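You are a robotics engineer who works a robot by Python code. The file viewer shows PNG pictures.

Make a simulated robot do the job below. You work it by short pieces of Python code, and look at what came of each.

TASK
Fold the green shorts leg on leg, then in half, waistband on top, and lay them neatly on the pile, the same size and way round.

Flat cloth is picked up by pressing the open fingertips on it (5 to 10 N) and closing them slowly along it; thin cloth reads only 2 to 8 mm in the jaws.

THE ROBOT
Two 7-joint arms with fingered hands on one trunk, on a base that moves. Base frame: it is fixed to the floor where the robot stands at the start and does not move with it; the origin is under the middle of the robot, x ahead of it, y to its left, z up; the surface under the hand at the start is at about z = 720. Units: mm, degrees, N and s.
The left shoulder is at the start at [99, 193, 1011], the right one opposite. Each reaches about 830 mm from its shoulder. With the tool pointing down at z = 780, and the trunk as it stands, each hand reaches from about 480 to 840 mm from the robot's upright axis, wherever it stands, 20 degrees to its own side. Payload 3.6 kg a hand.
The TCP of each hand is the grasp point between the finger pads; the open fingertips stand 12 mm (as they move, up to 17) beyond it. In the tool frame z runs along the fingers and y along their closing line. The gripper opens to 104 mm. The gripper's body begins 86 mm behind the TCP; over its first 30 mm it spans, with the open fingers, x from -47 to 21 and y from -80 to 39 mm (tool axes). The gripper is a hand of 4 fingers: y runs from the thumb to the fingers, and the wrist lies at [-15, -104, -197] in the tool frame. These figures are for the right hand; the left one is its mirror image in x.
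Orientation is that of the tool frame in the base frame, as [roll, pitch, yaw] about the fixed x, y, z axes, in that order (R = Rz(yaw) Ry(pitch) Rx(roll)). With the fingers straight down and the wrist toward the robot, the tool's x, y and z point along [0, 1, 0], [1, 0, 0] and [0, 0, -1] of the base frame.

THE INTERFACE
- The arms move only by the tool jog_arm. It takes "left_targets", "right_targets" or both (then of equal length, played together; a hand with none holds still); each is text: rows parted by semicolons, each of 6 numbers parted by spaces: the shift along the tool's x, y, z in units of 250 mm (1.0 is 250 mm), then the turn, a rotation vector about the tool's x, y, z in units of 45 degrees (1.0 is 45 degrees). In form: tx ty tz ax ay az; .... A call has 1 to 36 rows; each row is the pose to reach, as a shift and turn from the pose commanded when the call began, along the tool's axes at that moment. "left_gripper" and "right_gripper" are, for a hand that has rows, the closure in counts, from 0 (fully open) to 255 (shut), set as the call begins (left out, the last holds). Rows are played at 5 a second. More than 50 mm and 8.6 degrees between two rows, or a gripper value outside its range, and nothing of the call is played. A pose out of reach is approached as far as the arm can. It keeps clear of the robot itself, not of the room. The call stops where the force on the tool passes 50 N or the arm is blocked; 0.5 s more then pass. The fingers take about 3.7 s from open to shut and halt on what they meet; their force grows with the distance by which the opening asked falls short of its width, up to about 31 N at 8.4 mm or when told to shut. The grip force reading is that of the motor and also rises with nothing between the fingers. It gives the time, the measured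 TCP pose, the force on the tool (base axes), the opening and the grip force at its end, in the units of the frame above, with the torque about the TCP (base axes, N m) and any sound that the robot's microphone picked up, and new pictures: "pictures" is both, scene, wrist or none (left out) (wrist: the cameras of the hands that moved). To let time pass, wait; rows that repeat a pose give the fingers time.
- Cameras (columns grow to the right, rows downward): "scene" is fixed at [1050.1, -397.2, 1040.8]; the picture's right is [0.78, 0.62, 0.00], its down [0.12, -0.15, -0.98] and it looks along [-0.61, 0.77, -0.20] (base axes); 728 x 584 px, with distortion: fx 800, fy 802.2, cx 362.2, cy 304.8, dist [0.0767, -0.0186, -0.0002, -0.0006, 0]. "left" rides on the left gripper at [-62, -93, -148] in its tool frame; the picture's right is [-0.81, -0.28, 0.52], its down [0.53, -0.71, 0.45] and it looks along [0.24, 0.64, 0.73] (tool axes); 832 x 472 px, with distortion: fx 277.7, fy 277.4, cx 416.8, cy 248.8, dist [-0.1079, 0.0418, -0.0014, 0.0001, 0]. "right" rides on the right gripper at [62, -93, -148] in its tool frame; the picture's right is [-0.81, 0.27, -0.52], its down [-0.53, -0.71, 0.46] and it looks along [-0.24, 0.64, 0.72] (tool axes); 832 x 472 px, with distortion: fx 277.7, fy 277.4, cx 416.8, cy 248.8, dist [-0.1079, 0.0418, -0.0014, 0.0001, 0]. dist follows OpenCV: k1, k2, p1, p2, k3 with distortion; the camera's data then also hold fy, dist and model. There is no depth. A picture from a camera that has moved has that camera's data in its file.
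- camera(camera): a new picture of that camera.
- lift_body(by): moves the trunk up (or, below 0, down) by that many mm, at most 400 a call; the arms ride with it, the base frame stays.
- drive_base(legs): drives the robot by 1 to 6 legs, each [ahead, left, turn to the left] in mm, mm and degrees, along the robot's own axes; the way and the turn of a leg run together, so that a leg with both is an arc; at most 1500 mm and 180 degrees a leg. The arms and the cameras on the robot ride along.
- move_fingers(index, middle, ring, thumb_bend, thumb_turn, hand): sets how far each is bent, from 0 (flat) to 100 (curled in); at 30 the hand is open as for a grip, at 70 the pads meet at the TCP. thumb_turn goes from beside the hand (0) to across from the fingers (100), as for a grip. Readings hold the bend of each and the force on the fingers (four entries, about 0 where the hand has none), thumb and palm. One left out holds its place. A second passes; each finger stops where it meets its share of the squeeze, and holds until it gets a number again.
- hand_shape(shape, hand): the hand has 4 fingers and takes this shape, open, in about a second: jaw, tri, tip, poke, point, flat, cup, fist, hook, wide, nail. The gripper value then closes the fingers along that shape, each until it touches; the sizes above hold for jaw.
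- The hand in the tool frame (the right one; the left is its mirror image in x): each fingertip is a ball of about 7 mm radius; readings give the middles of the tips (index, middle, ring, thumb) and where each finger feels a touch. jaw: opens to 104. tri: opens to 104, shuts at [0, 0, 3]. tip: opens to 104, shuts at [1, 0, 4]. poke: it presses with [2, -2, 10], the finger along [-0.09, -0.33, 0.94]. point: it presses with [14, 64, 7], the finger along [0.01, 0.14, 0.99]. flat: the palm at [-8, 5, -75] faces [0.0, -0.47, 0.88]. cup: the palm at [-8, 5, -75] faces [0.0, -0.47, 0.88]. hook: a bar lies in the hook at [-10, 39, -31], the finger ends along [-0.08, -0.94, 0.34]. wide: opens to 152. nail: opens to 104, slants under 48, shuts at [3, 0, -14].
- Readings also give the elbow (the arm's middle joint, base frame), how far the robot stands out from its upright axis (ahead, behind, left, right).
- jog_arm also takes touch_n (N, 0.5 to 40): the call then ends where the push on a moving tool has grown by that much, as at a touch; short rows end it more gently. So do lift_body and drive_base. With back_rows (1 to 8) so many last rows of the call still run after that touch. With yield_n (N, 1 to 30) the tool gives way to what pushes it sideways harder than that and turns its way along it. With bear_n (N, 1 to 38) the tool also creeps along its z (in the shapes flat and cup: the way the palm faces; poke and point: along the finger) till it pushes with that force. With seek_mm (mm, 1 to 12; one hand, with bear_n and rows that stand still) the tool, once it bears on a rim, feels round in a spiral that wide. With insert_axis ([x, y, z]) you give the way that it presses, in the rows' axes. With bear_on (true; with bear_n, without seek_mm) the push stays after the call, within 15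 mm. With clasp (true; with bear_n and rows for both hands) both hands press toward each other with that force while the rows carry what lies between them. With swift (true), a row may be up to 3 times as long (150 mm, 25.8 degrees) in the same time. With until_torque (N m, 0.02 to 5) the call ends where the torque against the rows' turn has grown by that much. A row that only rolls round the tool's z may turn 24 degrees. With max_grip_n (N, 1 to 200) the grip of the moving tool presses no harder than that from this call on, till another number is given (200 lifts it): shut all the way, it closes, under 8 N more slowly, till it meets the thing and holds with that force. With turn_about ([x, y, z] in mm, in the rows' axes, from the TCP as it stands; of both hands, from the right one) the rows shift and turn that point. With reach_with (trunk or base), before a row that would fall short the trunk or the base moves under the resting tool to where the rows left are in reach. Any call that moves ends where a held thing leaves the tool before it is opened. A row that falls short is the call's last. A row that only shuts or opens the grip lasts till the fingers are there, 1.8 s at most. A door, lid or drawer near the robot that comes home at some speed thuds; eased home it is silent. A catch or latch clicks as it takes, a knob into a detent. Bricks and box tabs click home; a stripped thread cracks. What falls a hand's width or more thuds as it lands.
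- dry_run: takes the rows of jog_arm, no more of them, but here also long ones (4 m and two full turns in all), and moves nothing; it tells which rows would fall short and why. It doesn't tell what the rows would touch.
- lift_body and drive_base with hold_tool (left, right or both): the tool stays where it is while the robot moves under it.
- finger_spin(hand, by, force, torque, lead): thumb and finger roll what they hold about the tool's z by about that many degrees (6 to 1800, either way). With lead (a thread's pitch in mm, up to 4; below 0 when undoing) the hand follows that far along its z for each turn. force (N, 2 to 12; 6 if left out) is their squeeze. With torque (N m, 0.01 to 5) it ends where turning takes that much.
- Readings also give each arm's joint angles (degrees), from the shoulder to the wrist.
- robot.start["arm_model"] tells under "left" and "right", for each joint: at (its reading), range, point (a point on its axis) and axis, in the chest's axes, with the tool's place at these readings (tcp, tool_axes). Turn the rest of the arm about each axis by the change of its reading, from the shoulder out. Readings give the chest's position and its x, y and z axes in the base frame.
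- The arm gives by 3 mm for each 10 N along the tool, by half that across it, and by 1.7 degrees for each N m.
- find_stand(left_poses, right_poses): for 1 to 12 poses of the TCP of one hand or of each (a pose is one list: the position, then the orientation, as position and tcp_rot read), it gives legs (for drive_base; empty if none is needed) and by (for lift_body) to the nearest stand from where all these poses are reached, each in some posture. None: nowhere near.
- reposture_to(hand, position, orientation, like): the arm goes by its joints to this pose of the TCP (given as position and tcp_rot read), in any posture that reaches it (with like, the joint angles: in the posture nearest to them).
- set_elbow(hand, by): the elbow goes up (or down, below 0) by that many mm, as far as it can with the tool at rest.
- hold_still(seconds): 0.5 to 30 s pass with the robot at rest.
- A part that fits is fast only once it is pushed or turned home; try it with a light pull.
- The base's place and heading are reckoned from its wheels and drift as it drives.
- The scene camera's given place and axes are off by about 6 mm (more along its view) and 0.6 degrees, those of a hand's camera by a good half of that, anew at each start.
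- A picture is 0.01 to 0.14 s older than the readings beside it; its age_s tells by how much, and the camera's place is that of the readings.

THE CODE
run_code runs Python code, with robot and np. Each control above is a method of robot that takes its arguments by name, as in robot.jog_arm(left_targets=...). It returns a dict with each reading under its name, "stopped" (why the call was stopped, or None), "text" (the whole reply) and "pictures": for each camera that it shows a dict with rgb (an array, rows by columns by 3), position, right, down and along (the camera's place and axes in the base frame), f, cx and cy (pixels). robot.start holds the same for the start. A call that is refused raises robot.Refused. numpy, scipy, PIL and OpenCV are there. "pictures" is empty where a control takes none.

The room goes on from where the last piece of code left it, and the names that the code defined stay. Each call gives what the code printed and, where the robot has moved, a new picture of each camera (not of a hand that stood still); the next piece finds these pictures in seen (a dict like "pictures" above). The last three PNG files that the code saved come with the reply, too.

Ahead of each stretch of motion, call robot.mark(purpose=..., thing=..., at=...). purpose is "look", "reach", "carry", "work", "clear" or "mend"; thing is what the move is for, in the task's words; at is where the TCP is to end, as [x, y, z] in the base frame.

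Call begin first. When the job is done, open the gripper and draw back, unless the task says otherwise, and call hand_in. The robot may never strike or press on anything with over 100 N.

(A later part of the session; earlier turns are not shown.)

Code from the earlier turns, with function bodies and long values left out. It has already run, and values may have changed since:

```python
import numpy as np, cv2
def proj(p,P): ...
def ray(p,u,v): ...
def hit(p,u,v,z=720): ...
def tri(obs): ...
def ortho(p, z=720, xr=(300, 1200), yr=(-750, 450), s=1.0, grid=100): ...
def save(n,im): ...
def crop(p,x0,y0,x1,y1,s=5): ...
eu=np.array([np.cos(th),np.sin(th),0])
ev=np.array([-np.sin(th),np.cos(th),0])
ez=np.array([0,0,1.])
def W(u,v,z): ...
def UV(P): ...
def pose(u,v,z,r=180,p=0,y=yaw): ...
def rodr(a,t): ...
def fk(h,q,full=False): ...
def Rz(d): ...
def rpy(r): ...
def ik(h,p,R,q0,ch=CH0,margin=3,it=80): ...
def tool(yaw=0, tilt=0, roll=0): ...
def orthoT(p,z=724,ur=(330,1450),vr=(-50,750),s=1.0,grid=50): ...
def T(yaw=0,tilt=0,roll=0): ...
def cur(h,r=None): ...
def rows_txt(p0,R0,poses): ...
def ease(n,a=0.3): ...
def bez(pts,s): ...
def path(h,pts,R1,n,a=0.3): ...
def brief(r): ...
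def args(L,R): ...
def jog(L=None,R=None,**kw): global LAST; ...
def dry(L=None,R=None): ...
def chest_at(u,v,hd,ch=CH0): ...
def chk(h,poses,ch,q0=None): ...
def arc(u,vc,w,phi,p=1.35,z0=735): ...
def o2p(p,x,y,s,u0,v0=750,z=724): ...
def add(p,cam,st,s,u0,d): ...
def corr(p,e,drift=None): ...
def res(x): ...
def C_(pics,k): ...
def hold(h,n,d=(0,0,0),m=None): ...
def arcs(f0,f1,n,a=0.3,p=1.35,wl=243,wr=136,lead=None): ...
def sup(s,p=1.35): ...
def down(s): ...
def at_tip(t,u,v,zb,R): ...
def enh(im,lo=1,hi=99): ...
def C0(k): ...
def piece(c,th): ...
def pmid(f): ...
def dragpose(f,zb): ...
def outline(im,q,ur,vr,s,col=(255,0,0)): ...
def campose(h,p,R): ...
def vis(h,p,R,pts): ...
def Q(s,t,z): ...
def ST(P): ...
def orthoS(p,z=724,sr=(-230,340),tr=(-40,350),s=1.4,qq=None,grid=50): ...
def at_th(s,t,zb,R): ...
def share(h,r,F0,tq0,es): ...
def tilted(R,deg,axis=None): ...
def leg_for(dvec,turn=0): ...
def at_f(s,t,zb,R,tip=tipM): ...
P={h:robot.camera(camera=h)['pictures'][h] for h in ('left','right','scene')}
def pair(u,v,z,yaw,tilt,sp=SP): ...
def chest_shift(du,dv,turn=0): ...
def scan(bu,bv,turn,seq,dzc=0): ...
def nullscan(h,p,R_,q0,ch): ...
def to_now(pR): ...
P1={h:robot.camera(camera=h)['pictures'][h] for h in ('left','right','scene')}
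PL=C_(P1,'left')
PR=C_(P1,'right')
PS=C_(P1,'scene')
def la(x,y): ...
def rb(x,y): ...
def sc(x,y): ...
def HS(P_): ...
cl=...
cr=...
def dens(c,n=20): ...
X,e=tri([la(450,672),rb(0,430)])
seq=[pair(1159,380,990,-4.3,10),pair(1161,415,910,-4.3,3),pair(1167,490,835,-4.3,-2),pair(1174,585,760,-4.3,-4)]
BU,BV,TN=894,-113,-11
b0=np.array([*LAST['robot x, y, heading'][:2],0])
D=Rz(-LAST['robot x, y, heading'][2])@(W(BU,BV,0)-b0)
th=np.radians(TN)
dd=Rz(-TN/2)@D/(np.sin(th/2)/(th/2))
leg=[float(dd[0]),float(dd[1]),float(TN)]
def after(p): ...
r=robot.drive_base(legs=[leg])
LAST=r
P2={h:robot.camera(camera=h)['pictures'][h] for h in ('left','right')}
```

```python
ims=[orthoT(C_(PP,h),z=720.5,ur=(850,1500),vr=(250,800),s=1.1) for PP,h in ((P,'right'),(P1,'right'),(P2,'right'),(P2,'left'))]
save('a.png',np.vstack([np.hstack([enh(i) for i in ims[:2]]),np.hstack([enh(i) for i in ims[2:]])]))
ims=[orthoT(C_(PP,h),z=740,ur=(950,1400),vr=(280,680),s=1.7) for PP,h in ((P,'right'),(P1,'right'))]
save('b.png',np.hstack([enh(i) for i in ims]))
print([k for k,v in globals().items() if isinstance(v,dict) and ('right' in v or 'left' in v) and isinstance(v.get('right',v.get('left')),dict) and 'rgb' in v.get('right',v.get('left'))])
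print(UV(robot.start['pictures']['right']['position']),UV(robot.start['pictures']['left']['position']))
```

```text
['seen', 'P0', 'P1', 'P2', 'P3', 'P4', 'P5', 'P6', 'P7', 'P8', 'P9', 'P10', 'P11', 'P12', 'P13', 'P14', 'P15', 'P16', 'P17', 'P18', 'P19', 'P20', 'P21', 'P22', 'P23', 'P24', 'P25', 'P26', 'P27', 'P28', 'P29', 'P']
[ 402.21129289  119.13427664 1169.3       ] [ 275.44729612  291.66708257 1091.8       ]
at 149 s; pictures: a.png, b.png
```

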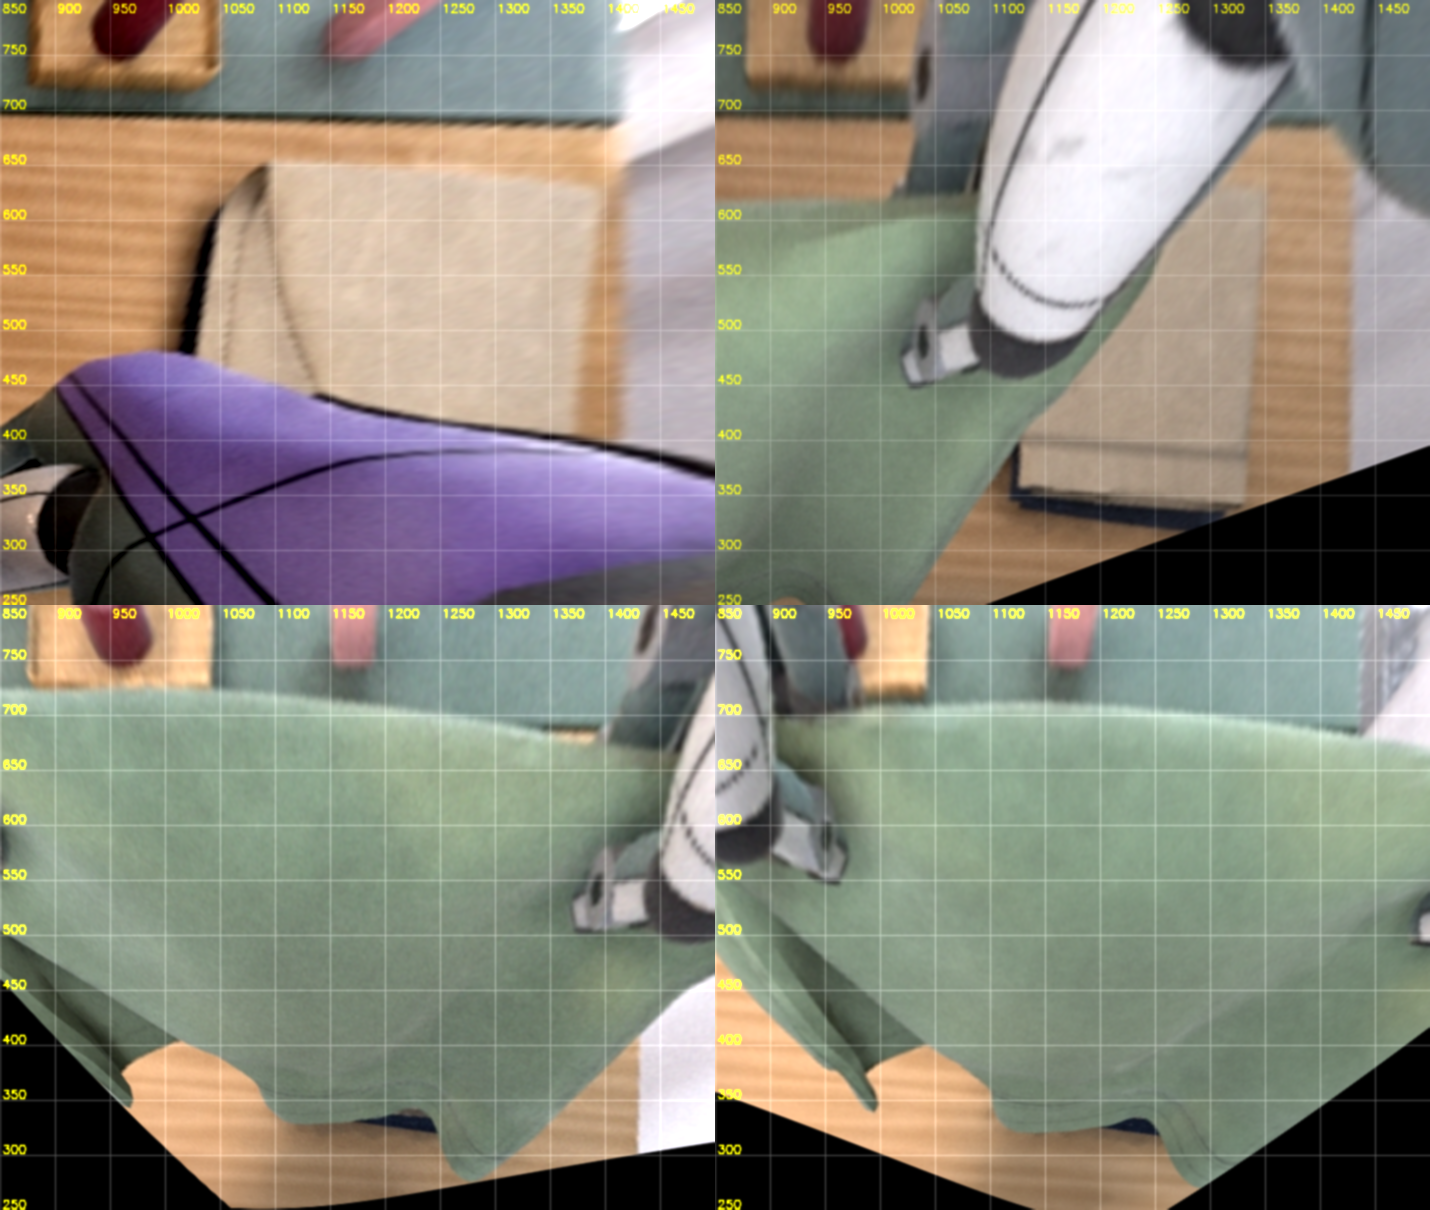

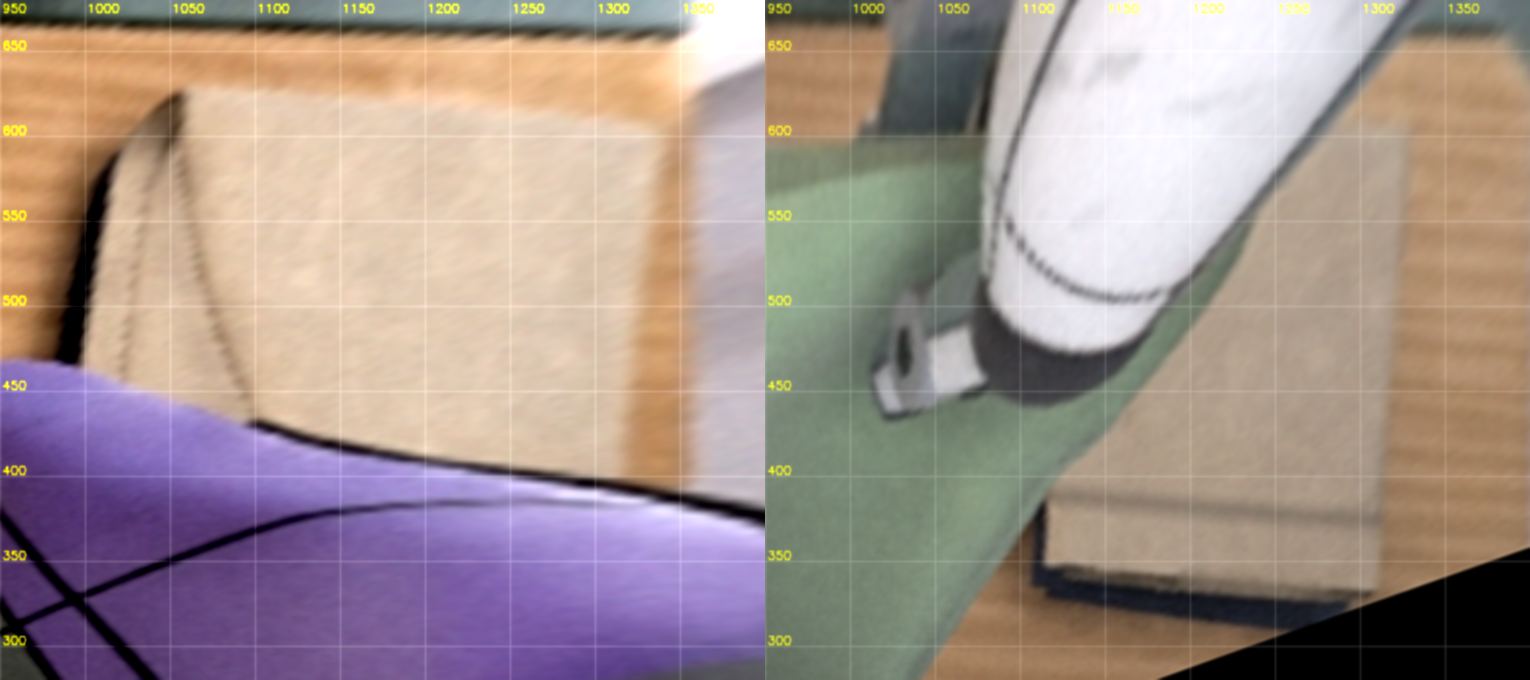

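```python
PY=-4.2;C0=W(1324,604,0);PS_=Rz(PY)@ev;PT_=Rz(PY)@(-eu)
def PQ(s,t,z): return C0+s*PS_+t*PT_+z*ez
def PST(P_): d=P_-C0;return np.array([d@PS_,d@PT_,d[2]])
qp=lambda s,t: UV(PQ(s,t,0))[:2]
def ppair(s,z,tilt,t=149,yaw=PY): return pair(*UV(PQ(s,t,z)),yaw,tilt)
def rowsP(w): 
    x=[ppair(*a) for a in w];return [a for a,b in x],[b for a,b in x]
w1=[(-262,1006,11.5),(-255,1003,10.5),(-246,996,9),(-237,986,7.5),(-229,974,6),(-222,962,4.5),(-215,950,3),(-209,939,2),(-206,933,1.5)]
w2=[(-200,922,1),(-191,909,0),(-178,894,-1),(-162,879,-2),(-146,864,-3),(-132,851,-3)]
w3=[(-115,834,-4),(-97,816,-4),(-80,799,-4),(-65,785,-4),(-53,774,-4),(-45,766,-4)]
d=dry(*rowsP(w1+w2+w3))
def look4():
    PP={h:robot.camera(camera=h)['pictures'][h] for h in ('left','right')}
    save('a.png',enh(crop(PP['left'],340,100,832,472,2.6)));save('b.png',enh(crop(PP['right'],0,100,492,472,2.6)));return PP
if 'every row' in d['text']:
    robot.mark(purpose='carry',thing='folded green shorts (lay them on the pile)',at=[float(x) for x in PQ(-45,149,766)])
    r=jog(*rowsP(w1));P3=look4()
```

```text
every row is in reach
left fingertips at the last pose, as now bent (base frame): [[1160.0, 418.0, 761.0], [1144.0, 420.0, 760.0], [1125.0, 421.0, 765.0], [1150.0, 401.0, 764.0]]
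right fingertips at the last pose, as now bent (base frame): [[1328.0, 377.0, 761.0], [1345.0, 374.0, 763.0], [1360.0, 368.0, 765.0], [1329.0, 360.0, 764.0]]
t 152.5 stopped None {"left joints allow a turn about the tool's z of": [150.0, -80.0], "right joints allow a turn about the tool's z of": [160.0, -20.0]}
left uvz [1068.4  415.9  933. ] rot [178.5, -0.2, 167.5] F [0.4, -0.4, -1.0] gap 0.0 grip 30.8 ff [0.0, 0.1, 0.1, 0.0, 0.0, 0.0]
   q [143.1, 10.0, -87.8, 95.8, 67.6, -95.2, 90.9] elbow [ 758.  320. 1103.] tips [[-5.8, 6.7, 4.7], [10.6, 6.7, 6.2], [27.9, 1.2, 1.4], [0.0, -12.1, 2.3]]
right uvz [1252.1  402.7  933. ] rot [178.3, 0.2, 167.5] F [-0.8, -0.5, -0.6] gap 0.0 grip 30.5 ff [0.1, 0.0, 0.1, 0.1, 0.1, 0.1]
   q [138.5, 63.8, -83.5, 108.7, -103.9, 73.9, -140.5] elbow [1395.   48. 1052.] tips [[6.6, 4.4, 4.5], [-11.6, 3.8, 2.8], [-28.1, 2.8, 0.0], [0.4, -12.7, 3.7]]
base uv [ 893.3 -114.4] 70.0 chest [ 909.1  -33.1 1028.1] out [620.0, 290.0, 270.0, 530.0]
at 153 s; pictures: scene, right, left, a.png, b.png
```

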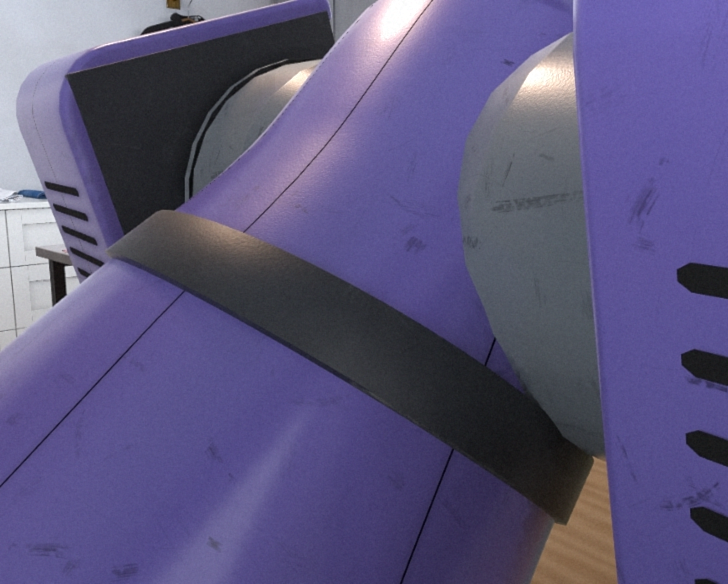

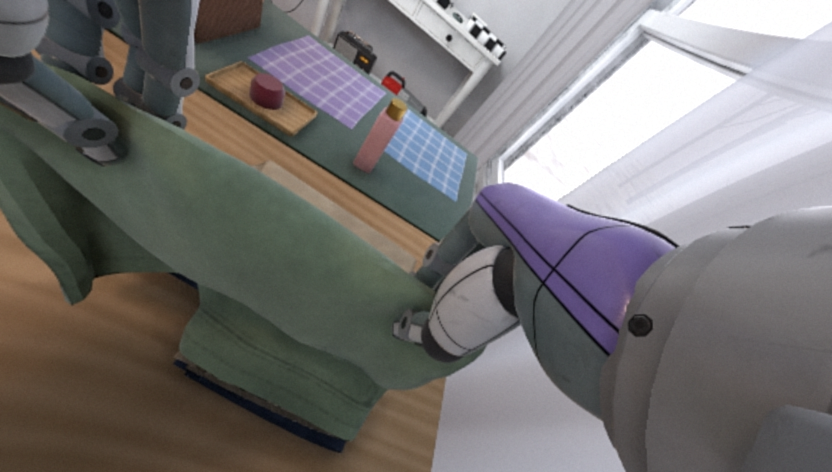

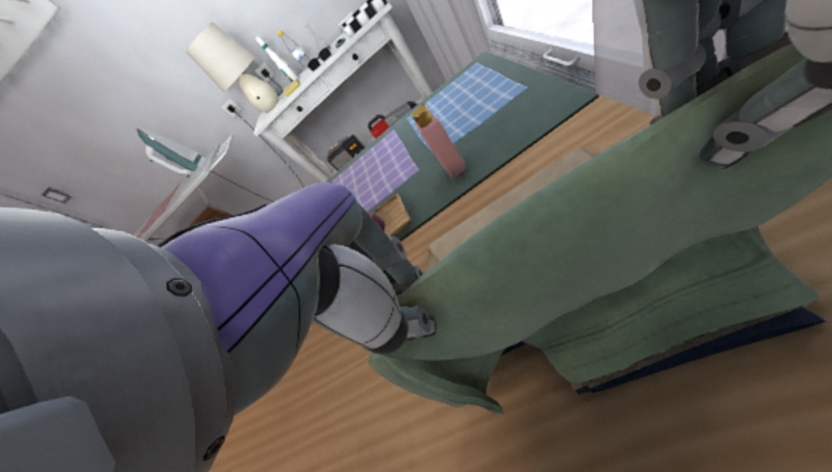

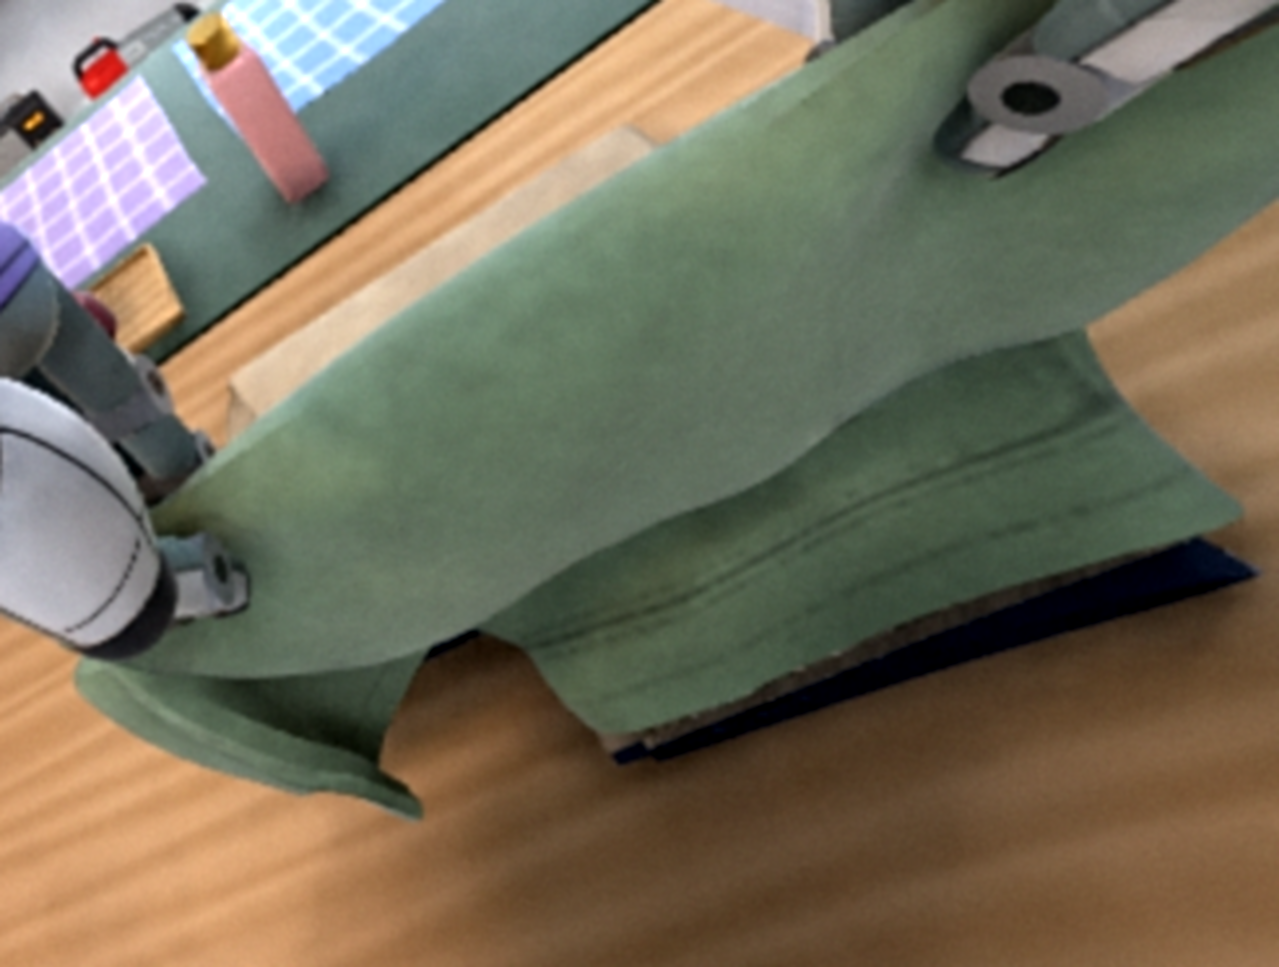

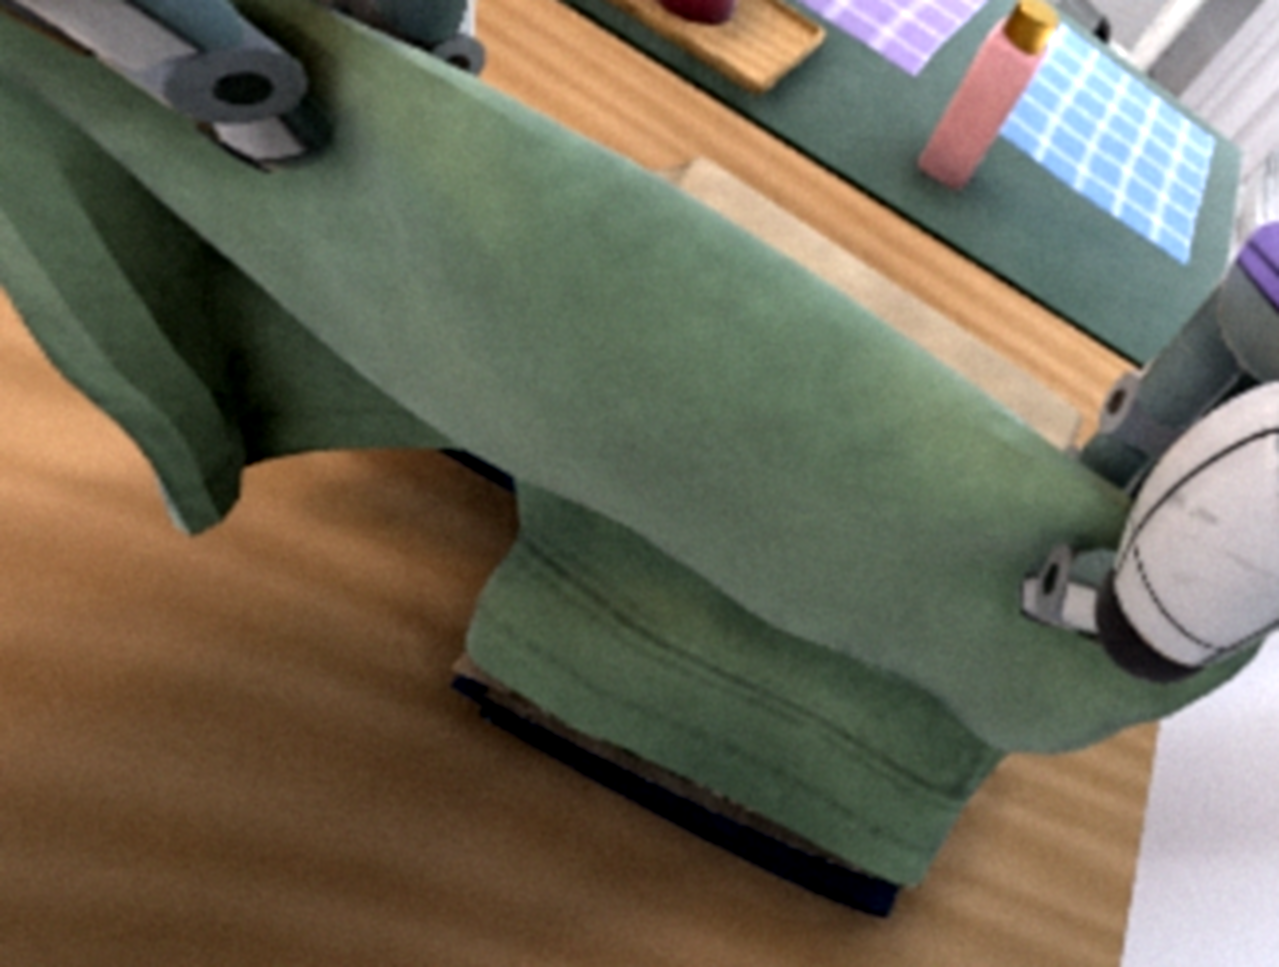

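```python
PL=C_(P3,'left');PR=C_(P3,'right')
def la(x,y):return (PL,340+x/2.6-0.31,100+y/2.6-0.31)
def rb(x,y):return (PR,x/2.6-0.31,100+y/2.6-0.31)
for nm,a,b in [('pile far L',(231,378),(697,156)),('pile far R',(625,126),(1080,410)),('wb L',(607,738),(468,655)),('wb R',(1243,515),(920,885)),('navy R',(1257,573),(887,917)),('navy L',(617,765),(452,685)),('hem',(421,815),(193,533)),('seam L',(530,650),(520,540)),('seam R',(1120,405),(965,800)),('hem bend',(378,762),(243,467))]:
    X,e=tri([la(*a),rb(*b)]);print(nm,PST(X).round(1),np.round(e[0],1))
def match(cl,cr,fa,fb):
    D=dens(np.array(cr,float))
    for x,y in cl:
        o=[tri([fa(x,y),fb(*p_)]) for p_ in D];e=np.array([v[1][0] for v in o]);i=e.argmin();print((x,y),PST(o[i][0]).round(),round(e[i],1))
save('c.png',np.vstack([orthoS(C_(P3,h),z=748,s=3,sr=(-330,-130),tr=(-40,260),qq=qp).transpose(1,0,2)[::-1,::-1] for h in ('right','left')]).copy())
save('a.png',enh(crop(P3['left'],540,280,832,410,4.6),1,99));save('b.png',enh(crop(P3['right'],160,280,400,460,5),1,99))
```

```text
pile far L [-13.8 267.7 754.7] 0.1
pile far R [-17.4   6.6 755.9] 1.7
wb L [-266.9  188.1  741.2] 0.8
wb R [-275.3   -8.2  737. ] 1.3
navy R [-288.5   -7.5  714. ] 0.6
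navy L [-274.5  191.2  711.8] 0.6
hem [-269.   259.5  777.3] 0.6
seam L [-230.9  195.2  767.6] 0.9
seam R [-243.4   -2.3  768.2] 1.1
hem bend [-248.   266.3  779.6] 1.0
at 153 s; pictures: c.png, a.png, b.png
```

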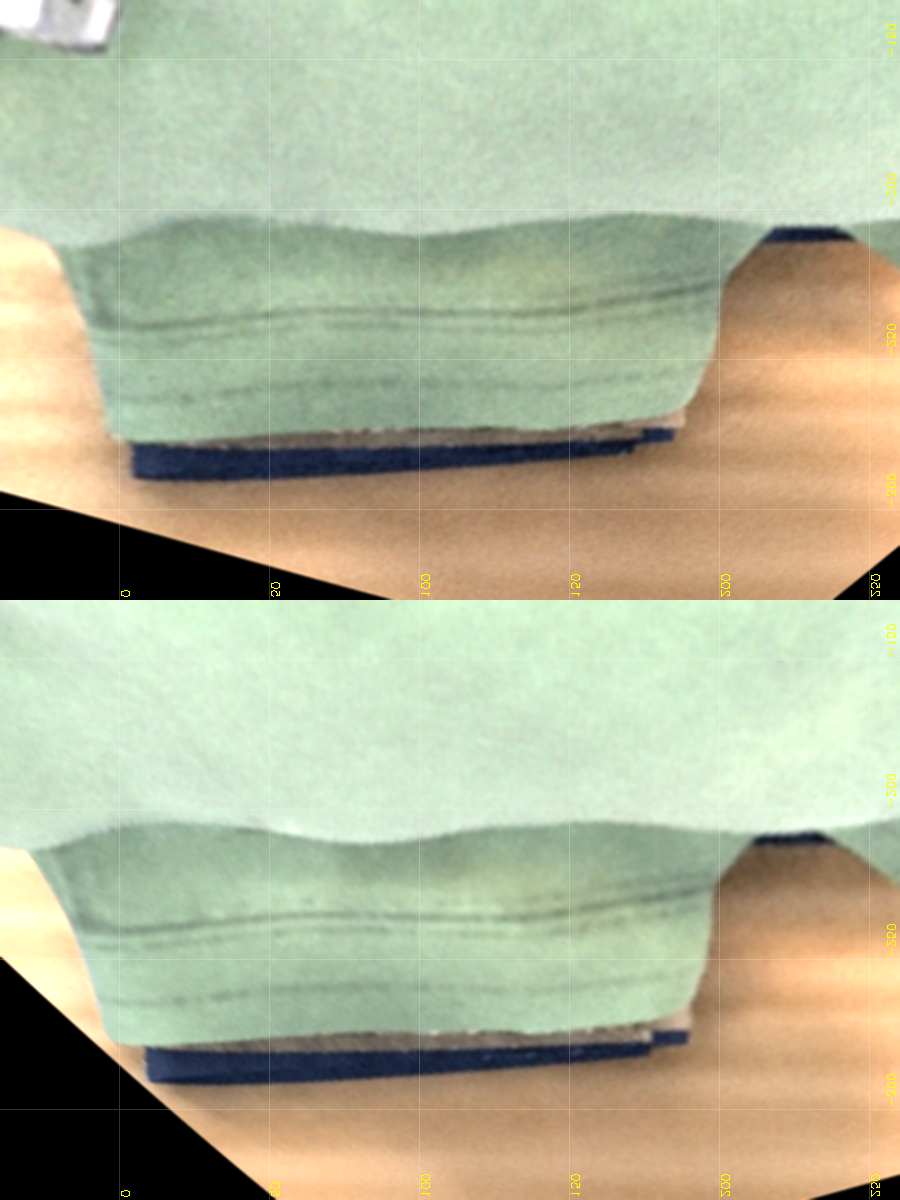

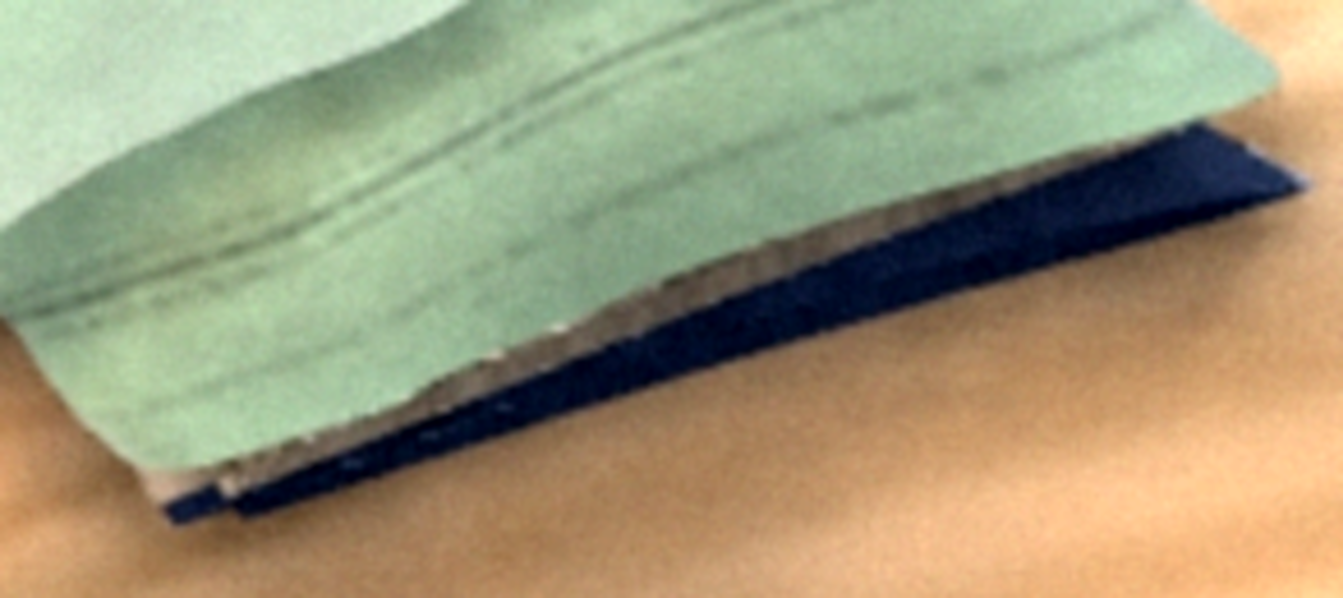

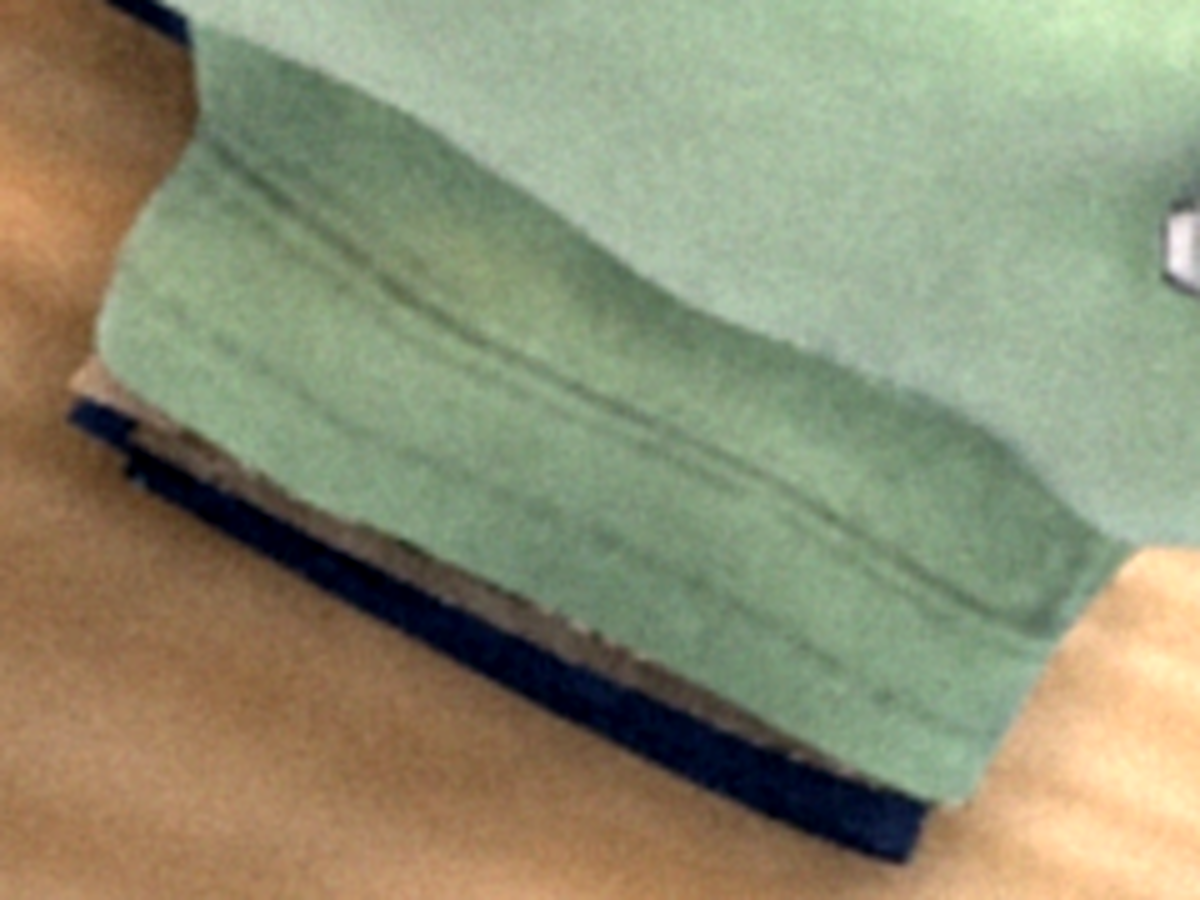

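```python
w2=[(-202,927,1),(-195,916,0.5),(-185,903,0),(-172,890,-1),(-157,877,-2),(-141,863,-3),(-126,849,-3.5),(-115,838,-4),(-110,833,-4)]
w2=[(s,z,tl_,149.5+0.25*i) for i,(s,z,tl_) in enumerate(w2)]
r=jog(*rowsP(w2));P4=look4()
```

```text
t 155.7 stopped None {"left joints allow a turn about the tool's z of": [100.0, -50.0], "right joints allow a turn about the tool's z of": [70.0, -10.0]}
left uvz [1073.5  512.2  833.4] rot [-176.3, 0.2, 167.1] F [0.3, -0.3, -0.4] gap 0.0 grip 31.4 ff [0.1, 0.0, 0.0, 0.0, 0.1, 0.0]
   q [132.3, 6.9, -94.0, 72.5, 63.8, -78.9, 76.1] elbow [ 777.  328. 1042.] tips [[-5.8, 6.7, 4.7], [10.6, 6.7, 6.2], [27.9, 1.2, 1.4], [0.0, -12.1, 2.3]]
right uvz [1256.8  498.4  833.6] rot [-175.8, -0.4, 167.3] F [-0.1, -0.7, 0.3] gap 0.0 grip 30.8 ff [0.1, 0.0, 0.0, 0.0, 0.0, 0.1]
   q [129.4, 47.2, -89.6, 81.7, -104.6, 63.3, -149.0] elbow [1352.  131. 1026.] tips [[6.6, 4.4, 4.5], [-13.9, 3.1, 3.3], [-28.3, 2.0, 1.3], [1.5, -12.7, 1.8]]
base uv [ 893.3 -114.3] 70.0 chest [ 909.1  -33.  1028. ] out [720.0, 290.0, 270.0, 470.0]
at 156 s; pictures: scene, right, left, a.png, b.png
```

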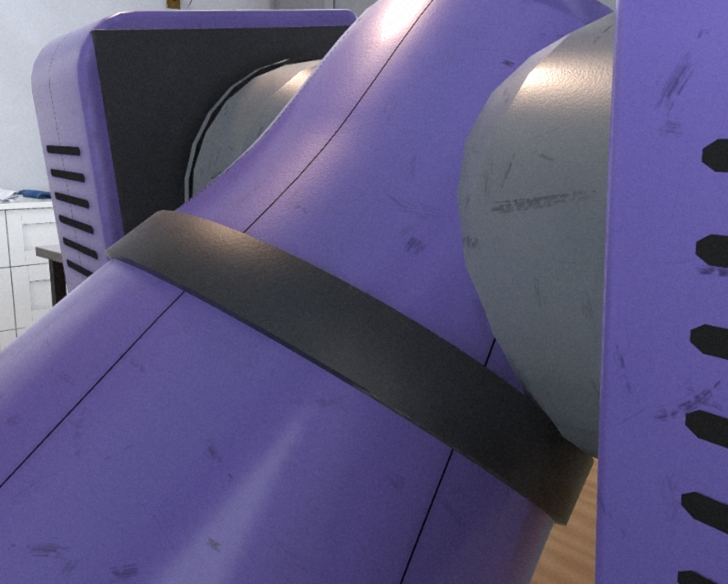

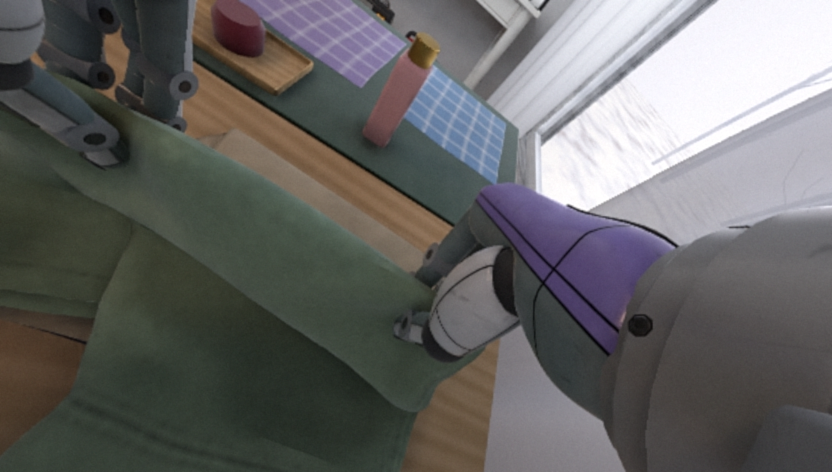

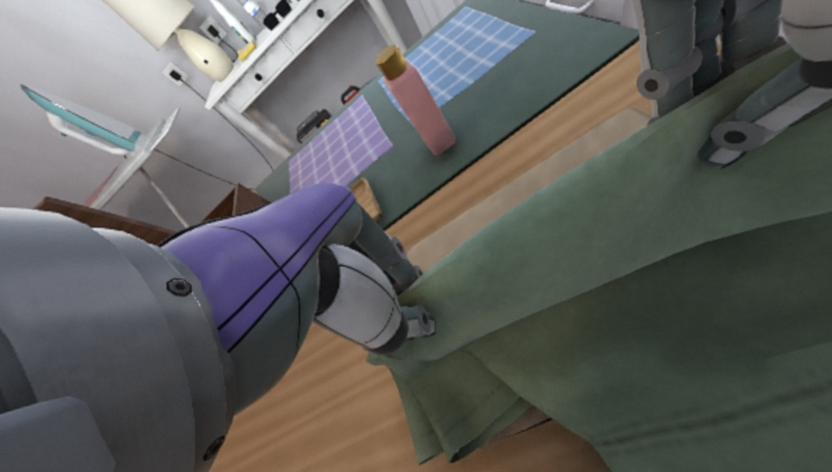

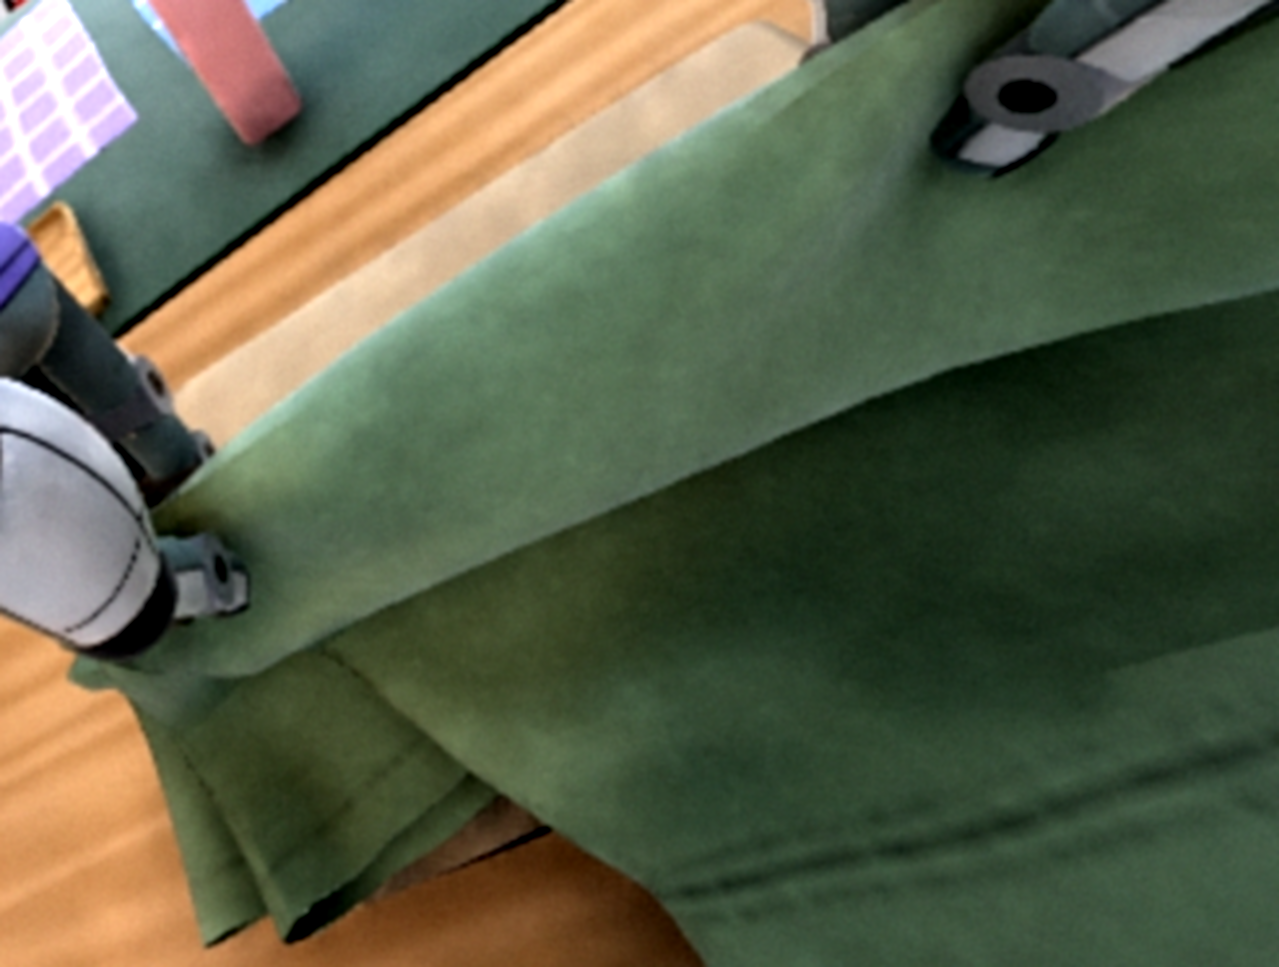

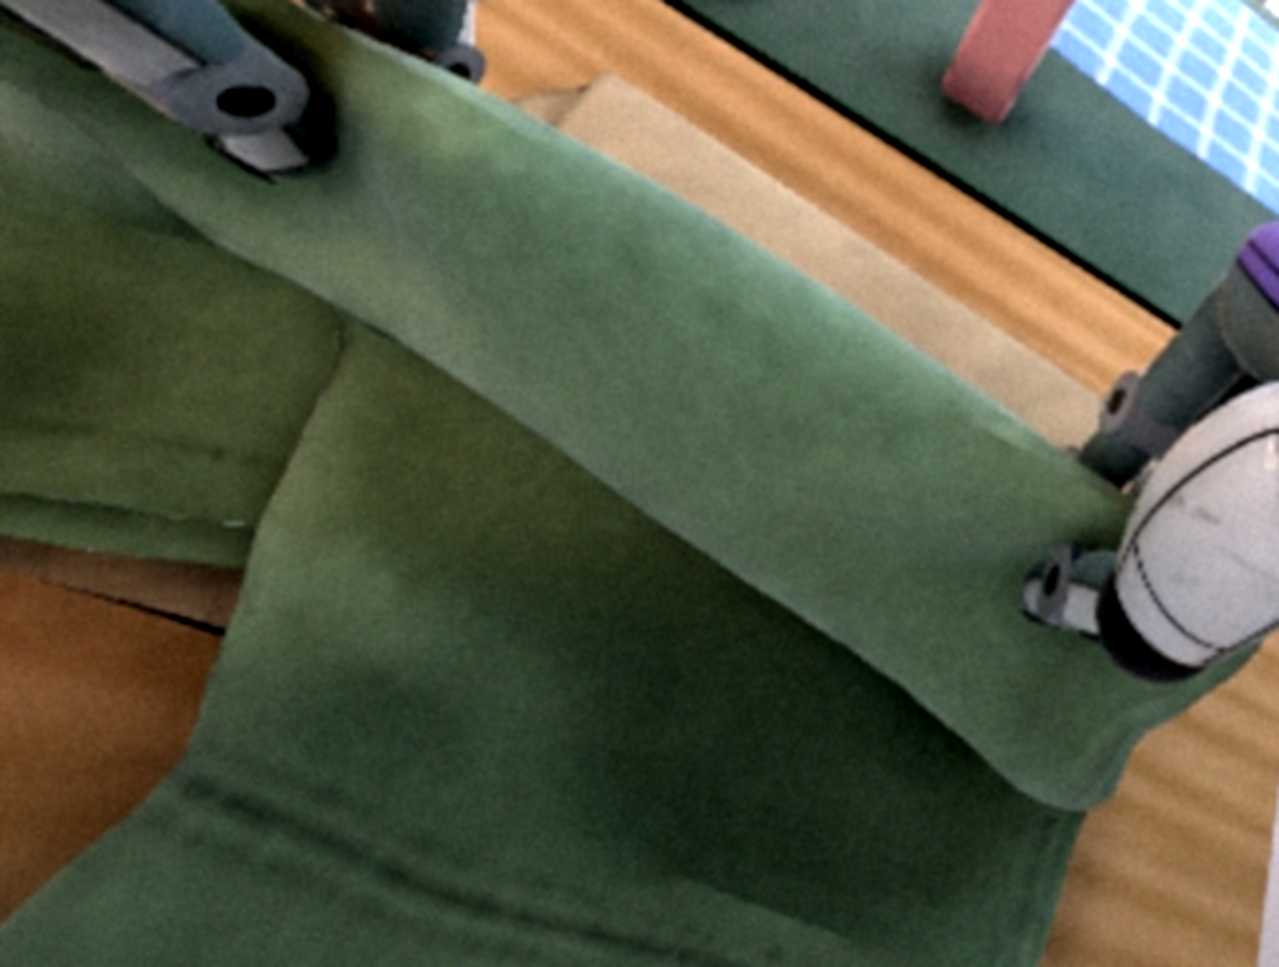

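```python
PL=C_(P4,'left');PR=C_(P4,'right')
for nm,a,b in [('pile far R/L',(176,395),(610,72)),('seam L',(660,892),(183,775)),('hem x top',(497,797),(243,568)),('beige x',(550,832),(222,632))]:
    X,e=tri([la(*a),rb(*b)]);print(nm,PST(X).round(1),np.round(e[0],1))
for nm,o in [('hem outer',la(207,945)),('hem inner',la(290,942)),('hem mid',la(497,797)),('beige hem',la(540,825))]:
    print(nm,PST(hit(*o,z=740)).round())
for nm,o in [('seam L',rb(183,775)),('seam',rb(500,920)),('right edge',rb(1085,815)),('right edge',rb(1045,960))]:
    print(nm,[PST(hit(*o,z=z)).round() for z in (750,765,780)])
def orthoP(p,z,sr=(-330,60),tr=(-50,360),s=2.0):
    return np.ascontiguousarray(np.rot90(orthoS(p,z=z,s=s,sr=sr,tr=tr,qq=qp),1))
save('c.png',np.hstack([orthoP(C_(P4,h),750) for h in ('left','right')]))
save('a.png',np.hstack([orthoP(C_(P4,h),775) for h in ('left','right')]))
print(PST(PL['position']),PST(PR['position']))
```

```text
pile far R/L [-14.8 262.3 758.8] 0.8
seam L [-224.9  195.5  754.7] 0.3
hem x top [-191.6  221.3  750.8] 0.5
beige x [-203.7  212.4  753.9] 0.8
hem outer [-199.  330.  740.]
hem inner [-206.  302.  740.]
hem mid [-192.  223.  740.]
beige hem [-203.  216.  740.]
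seam L [array([-226.,  197.,  750.]), array([-224.,  192.,  765.]), array([-222.,  187.,  780.])]
seam [array([-234.,  128.,  750.]), array([-231.,  128.,  765.]), array([-229.,  127.,  780.])]
right edge [array([-160.,  -11.,  750.]), array([-162.,   -3.,  765.]), array([-164.,    6.,  780.])]
right edge [array([-202.,  -12.,  750.]), array([-202.,   -4.,  765.]), array([-201.,    5.,  780.])]
[-193.69382863  181.54570038  987.19311891] [-191.18035232  121.37102399  987.66130133]
at 156 s; pictures: c.png, a.png
```

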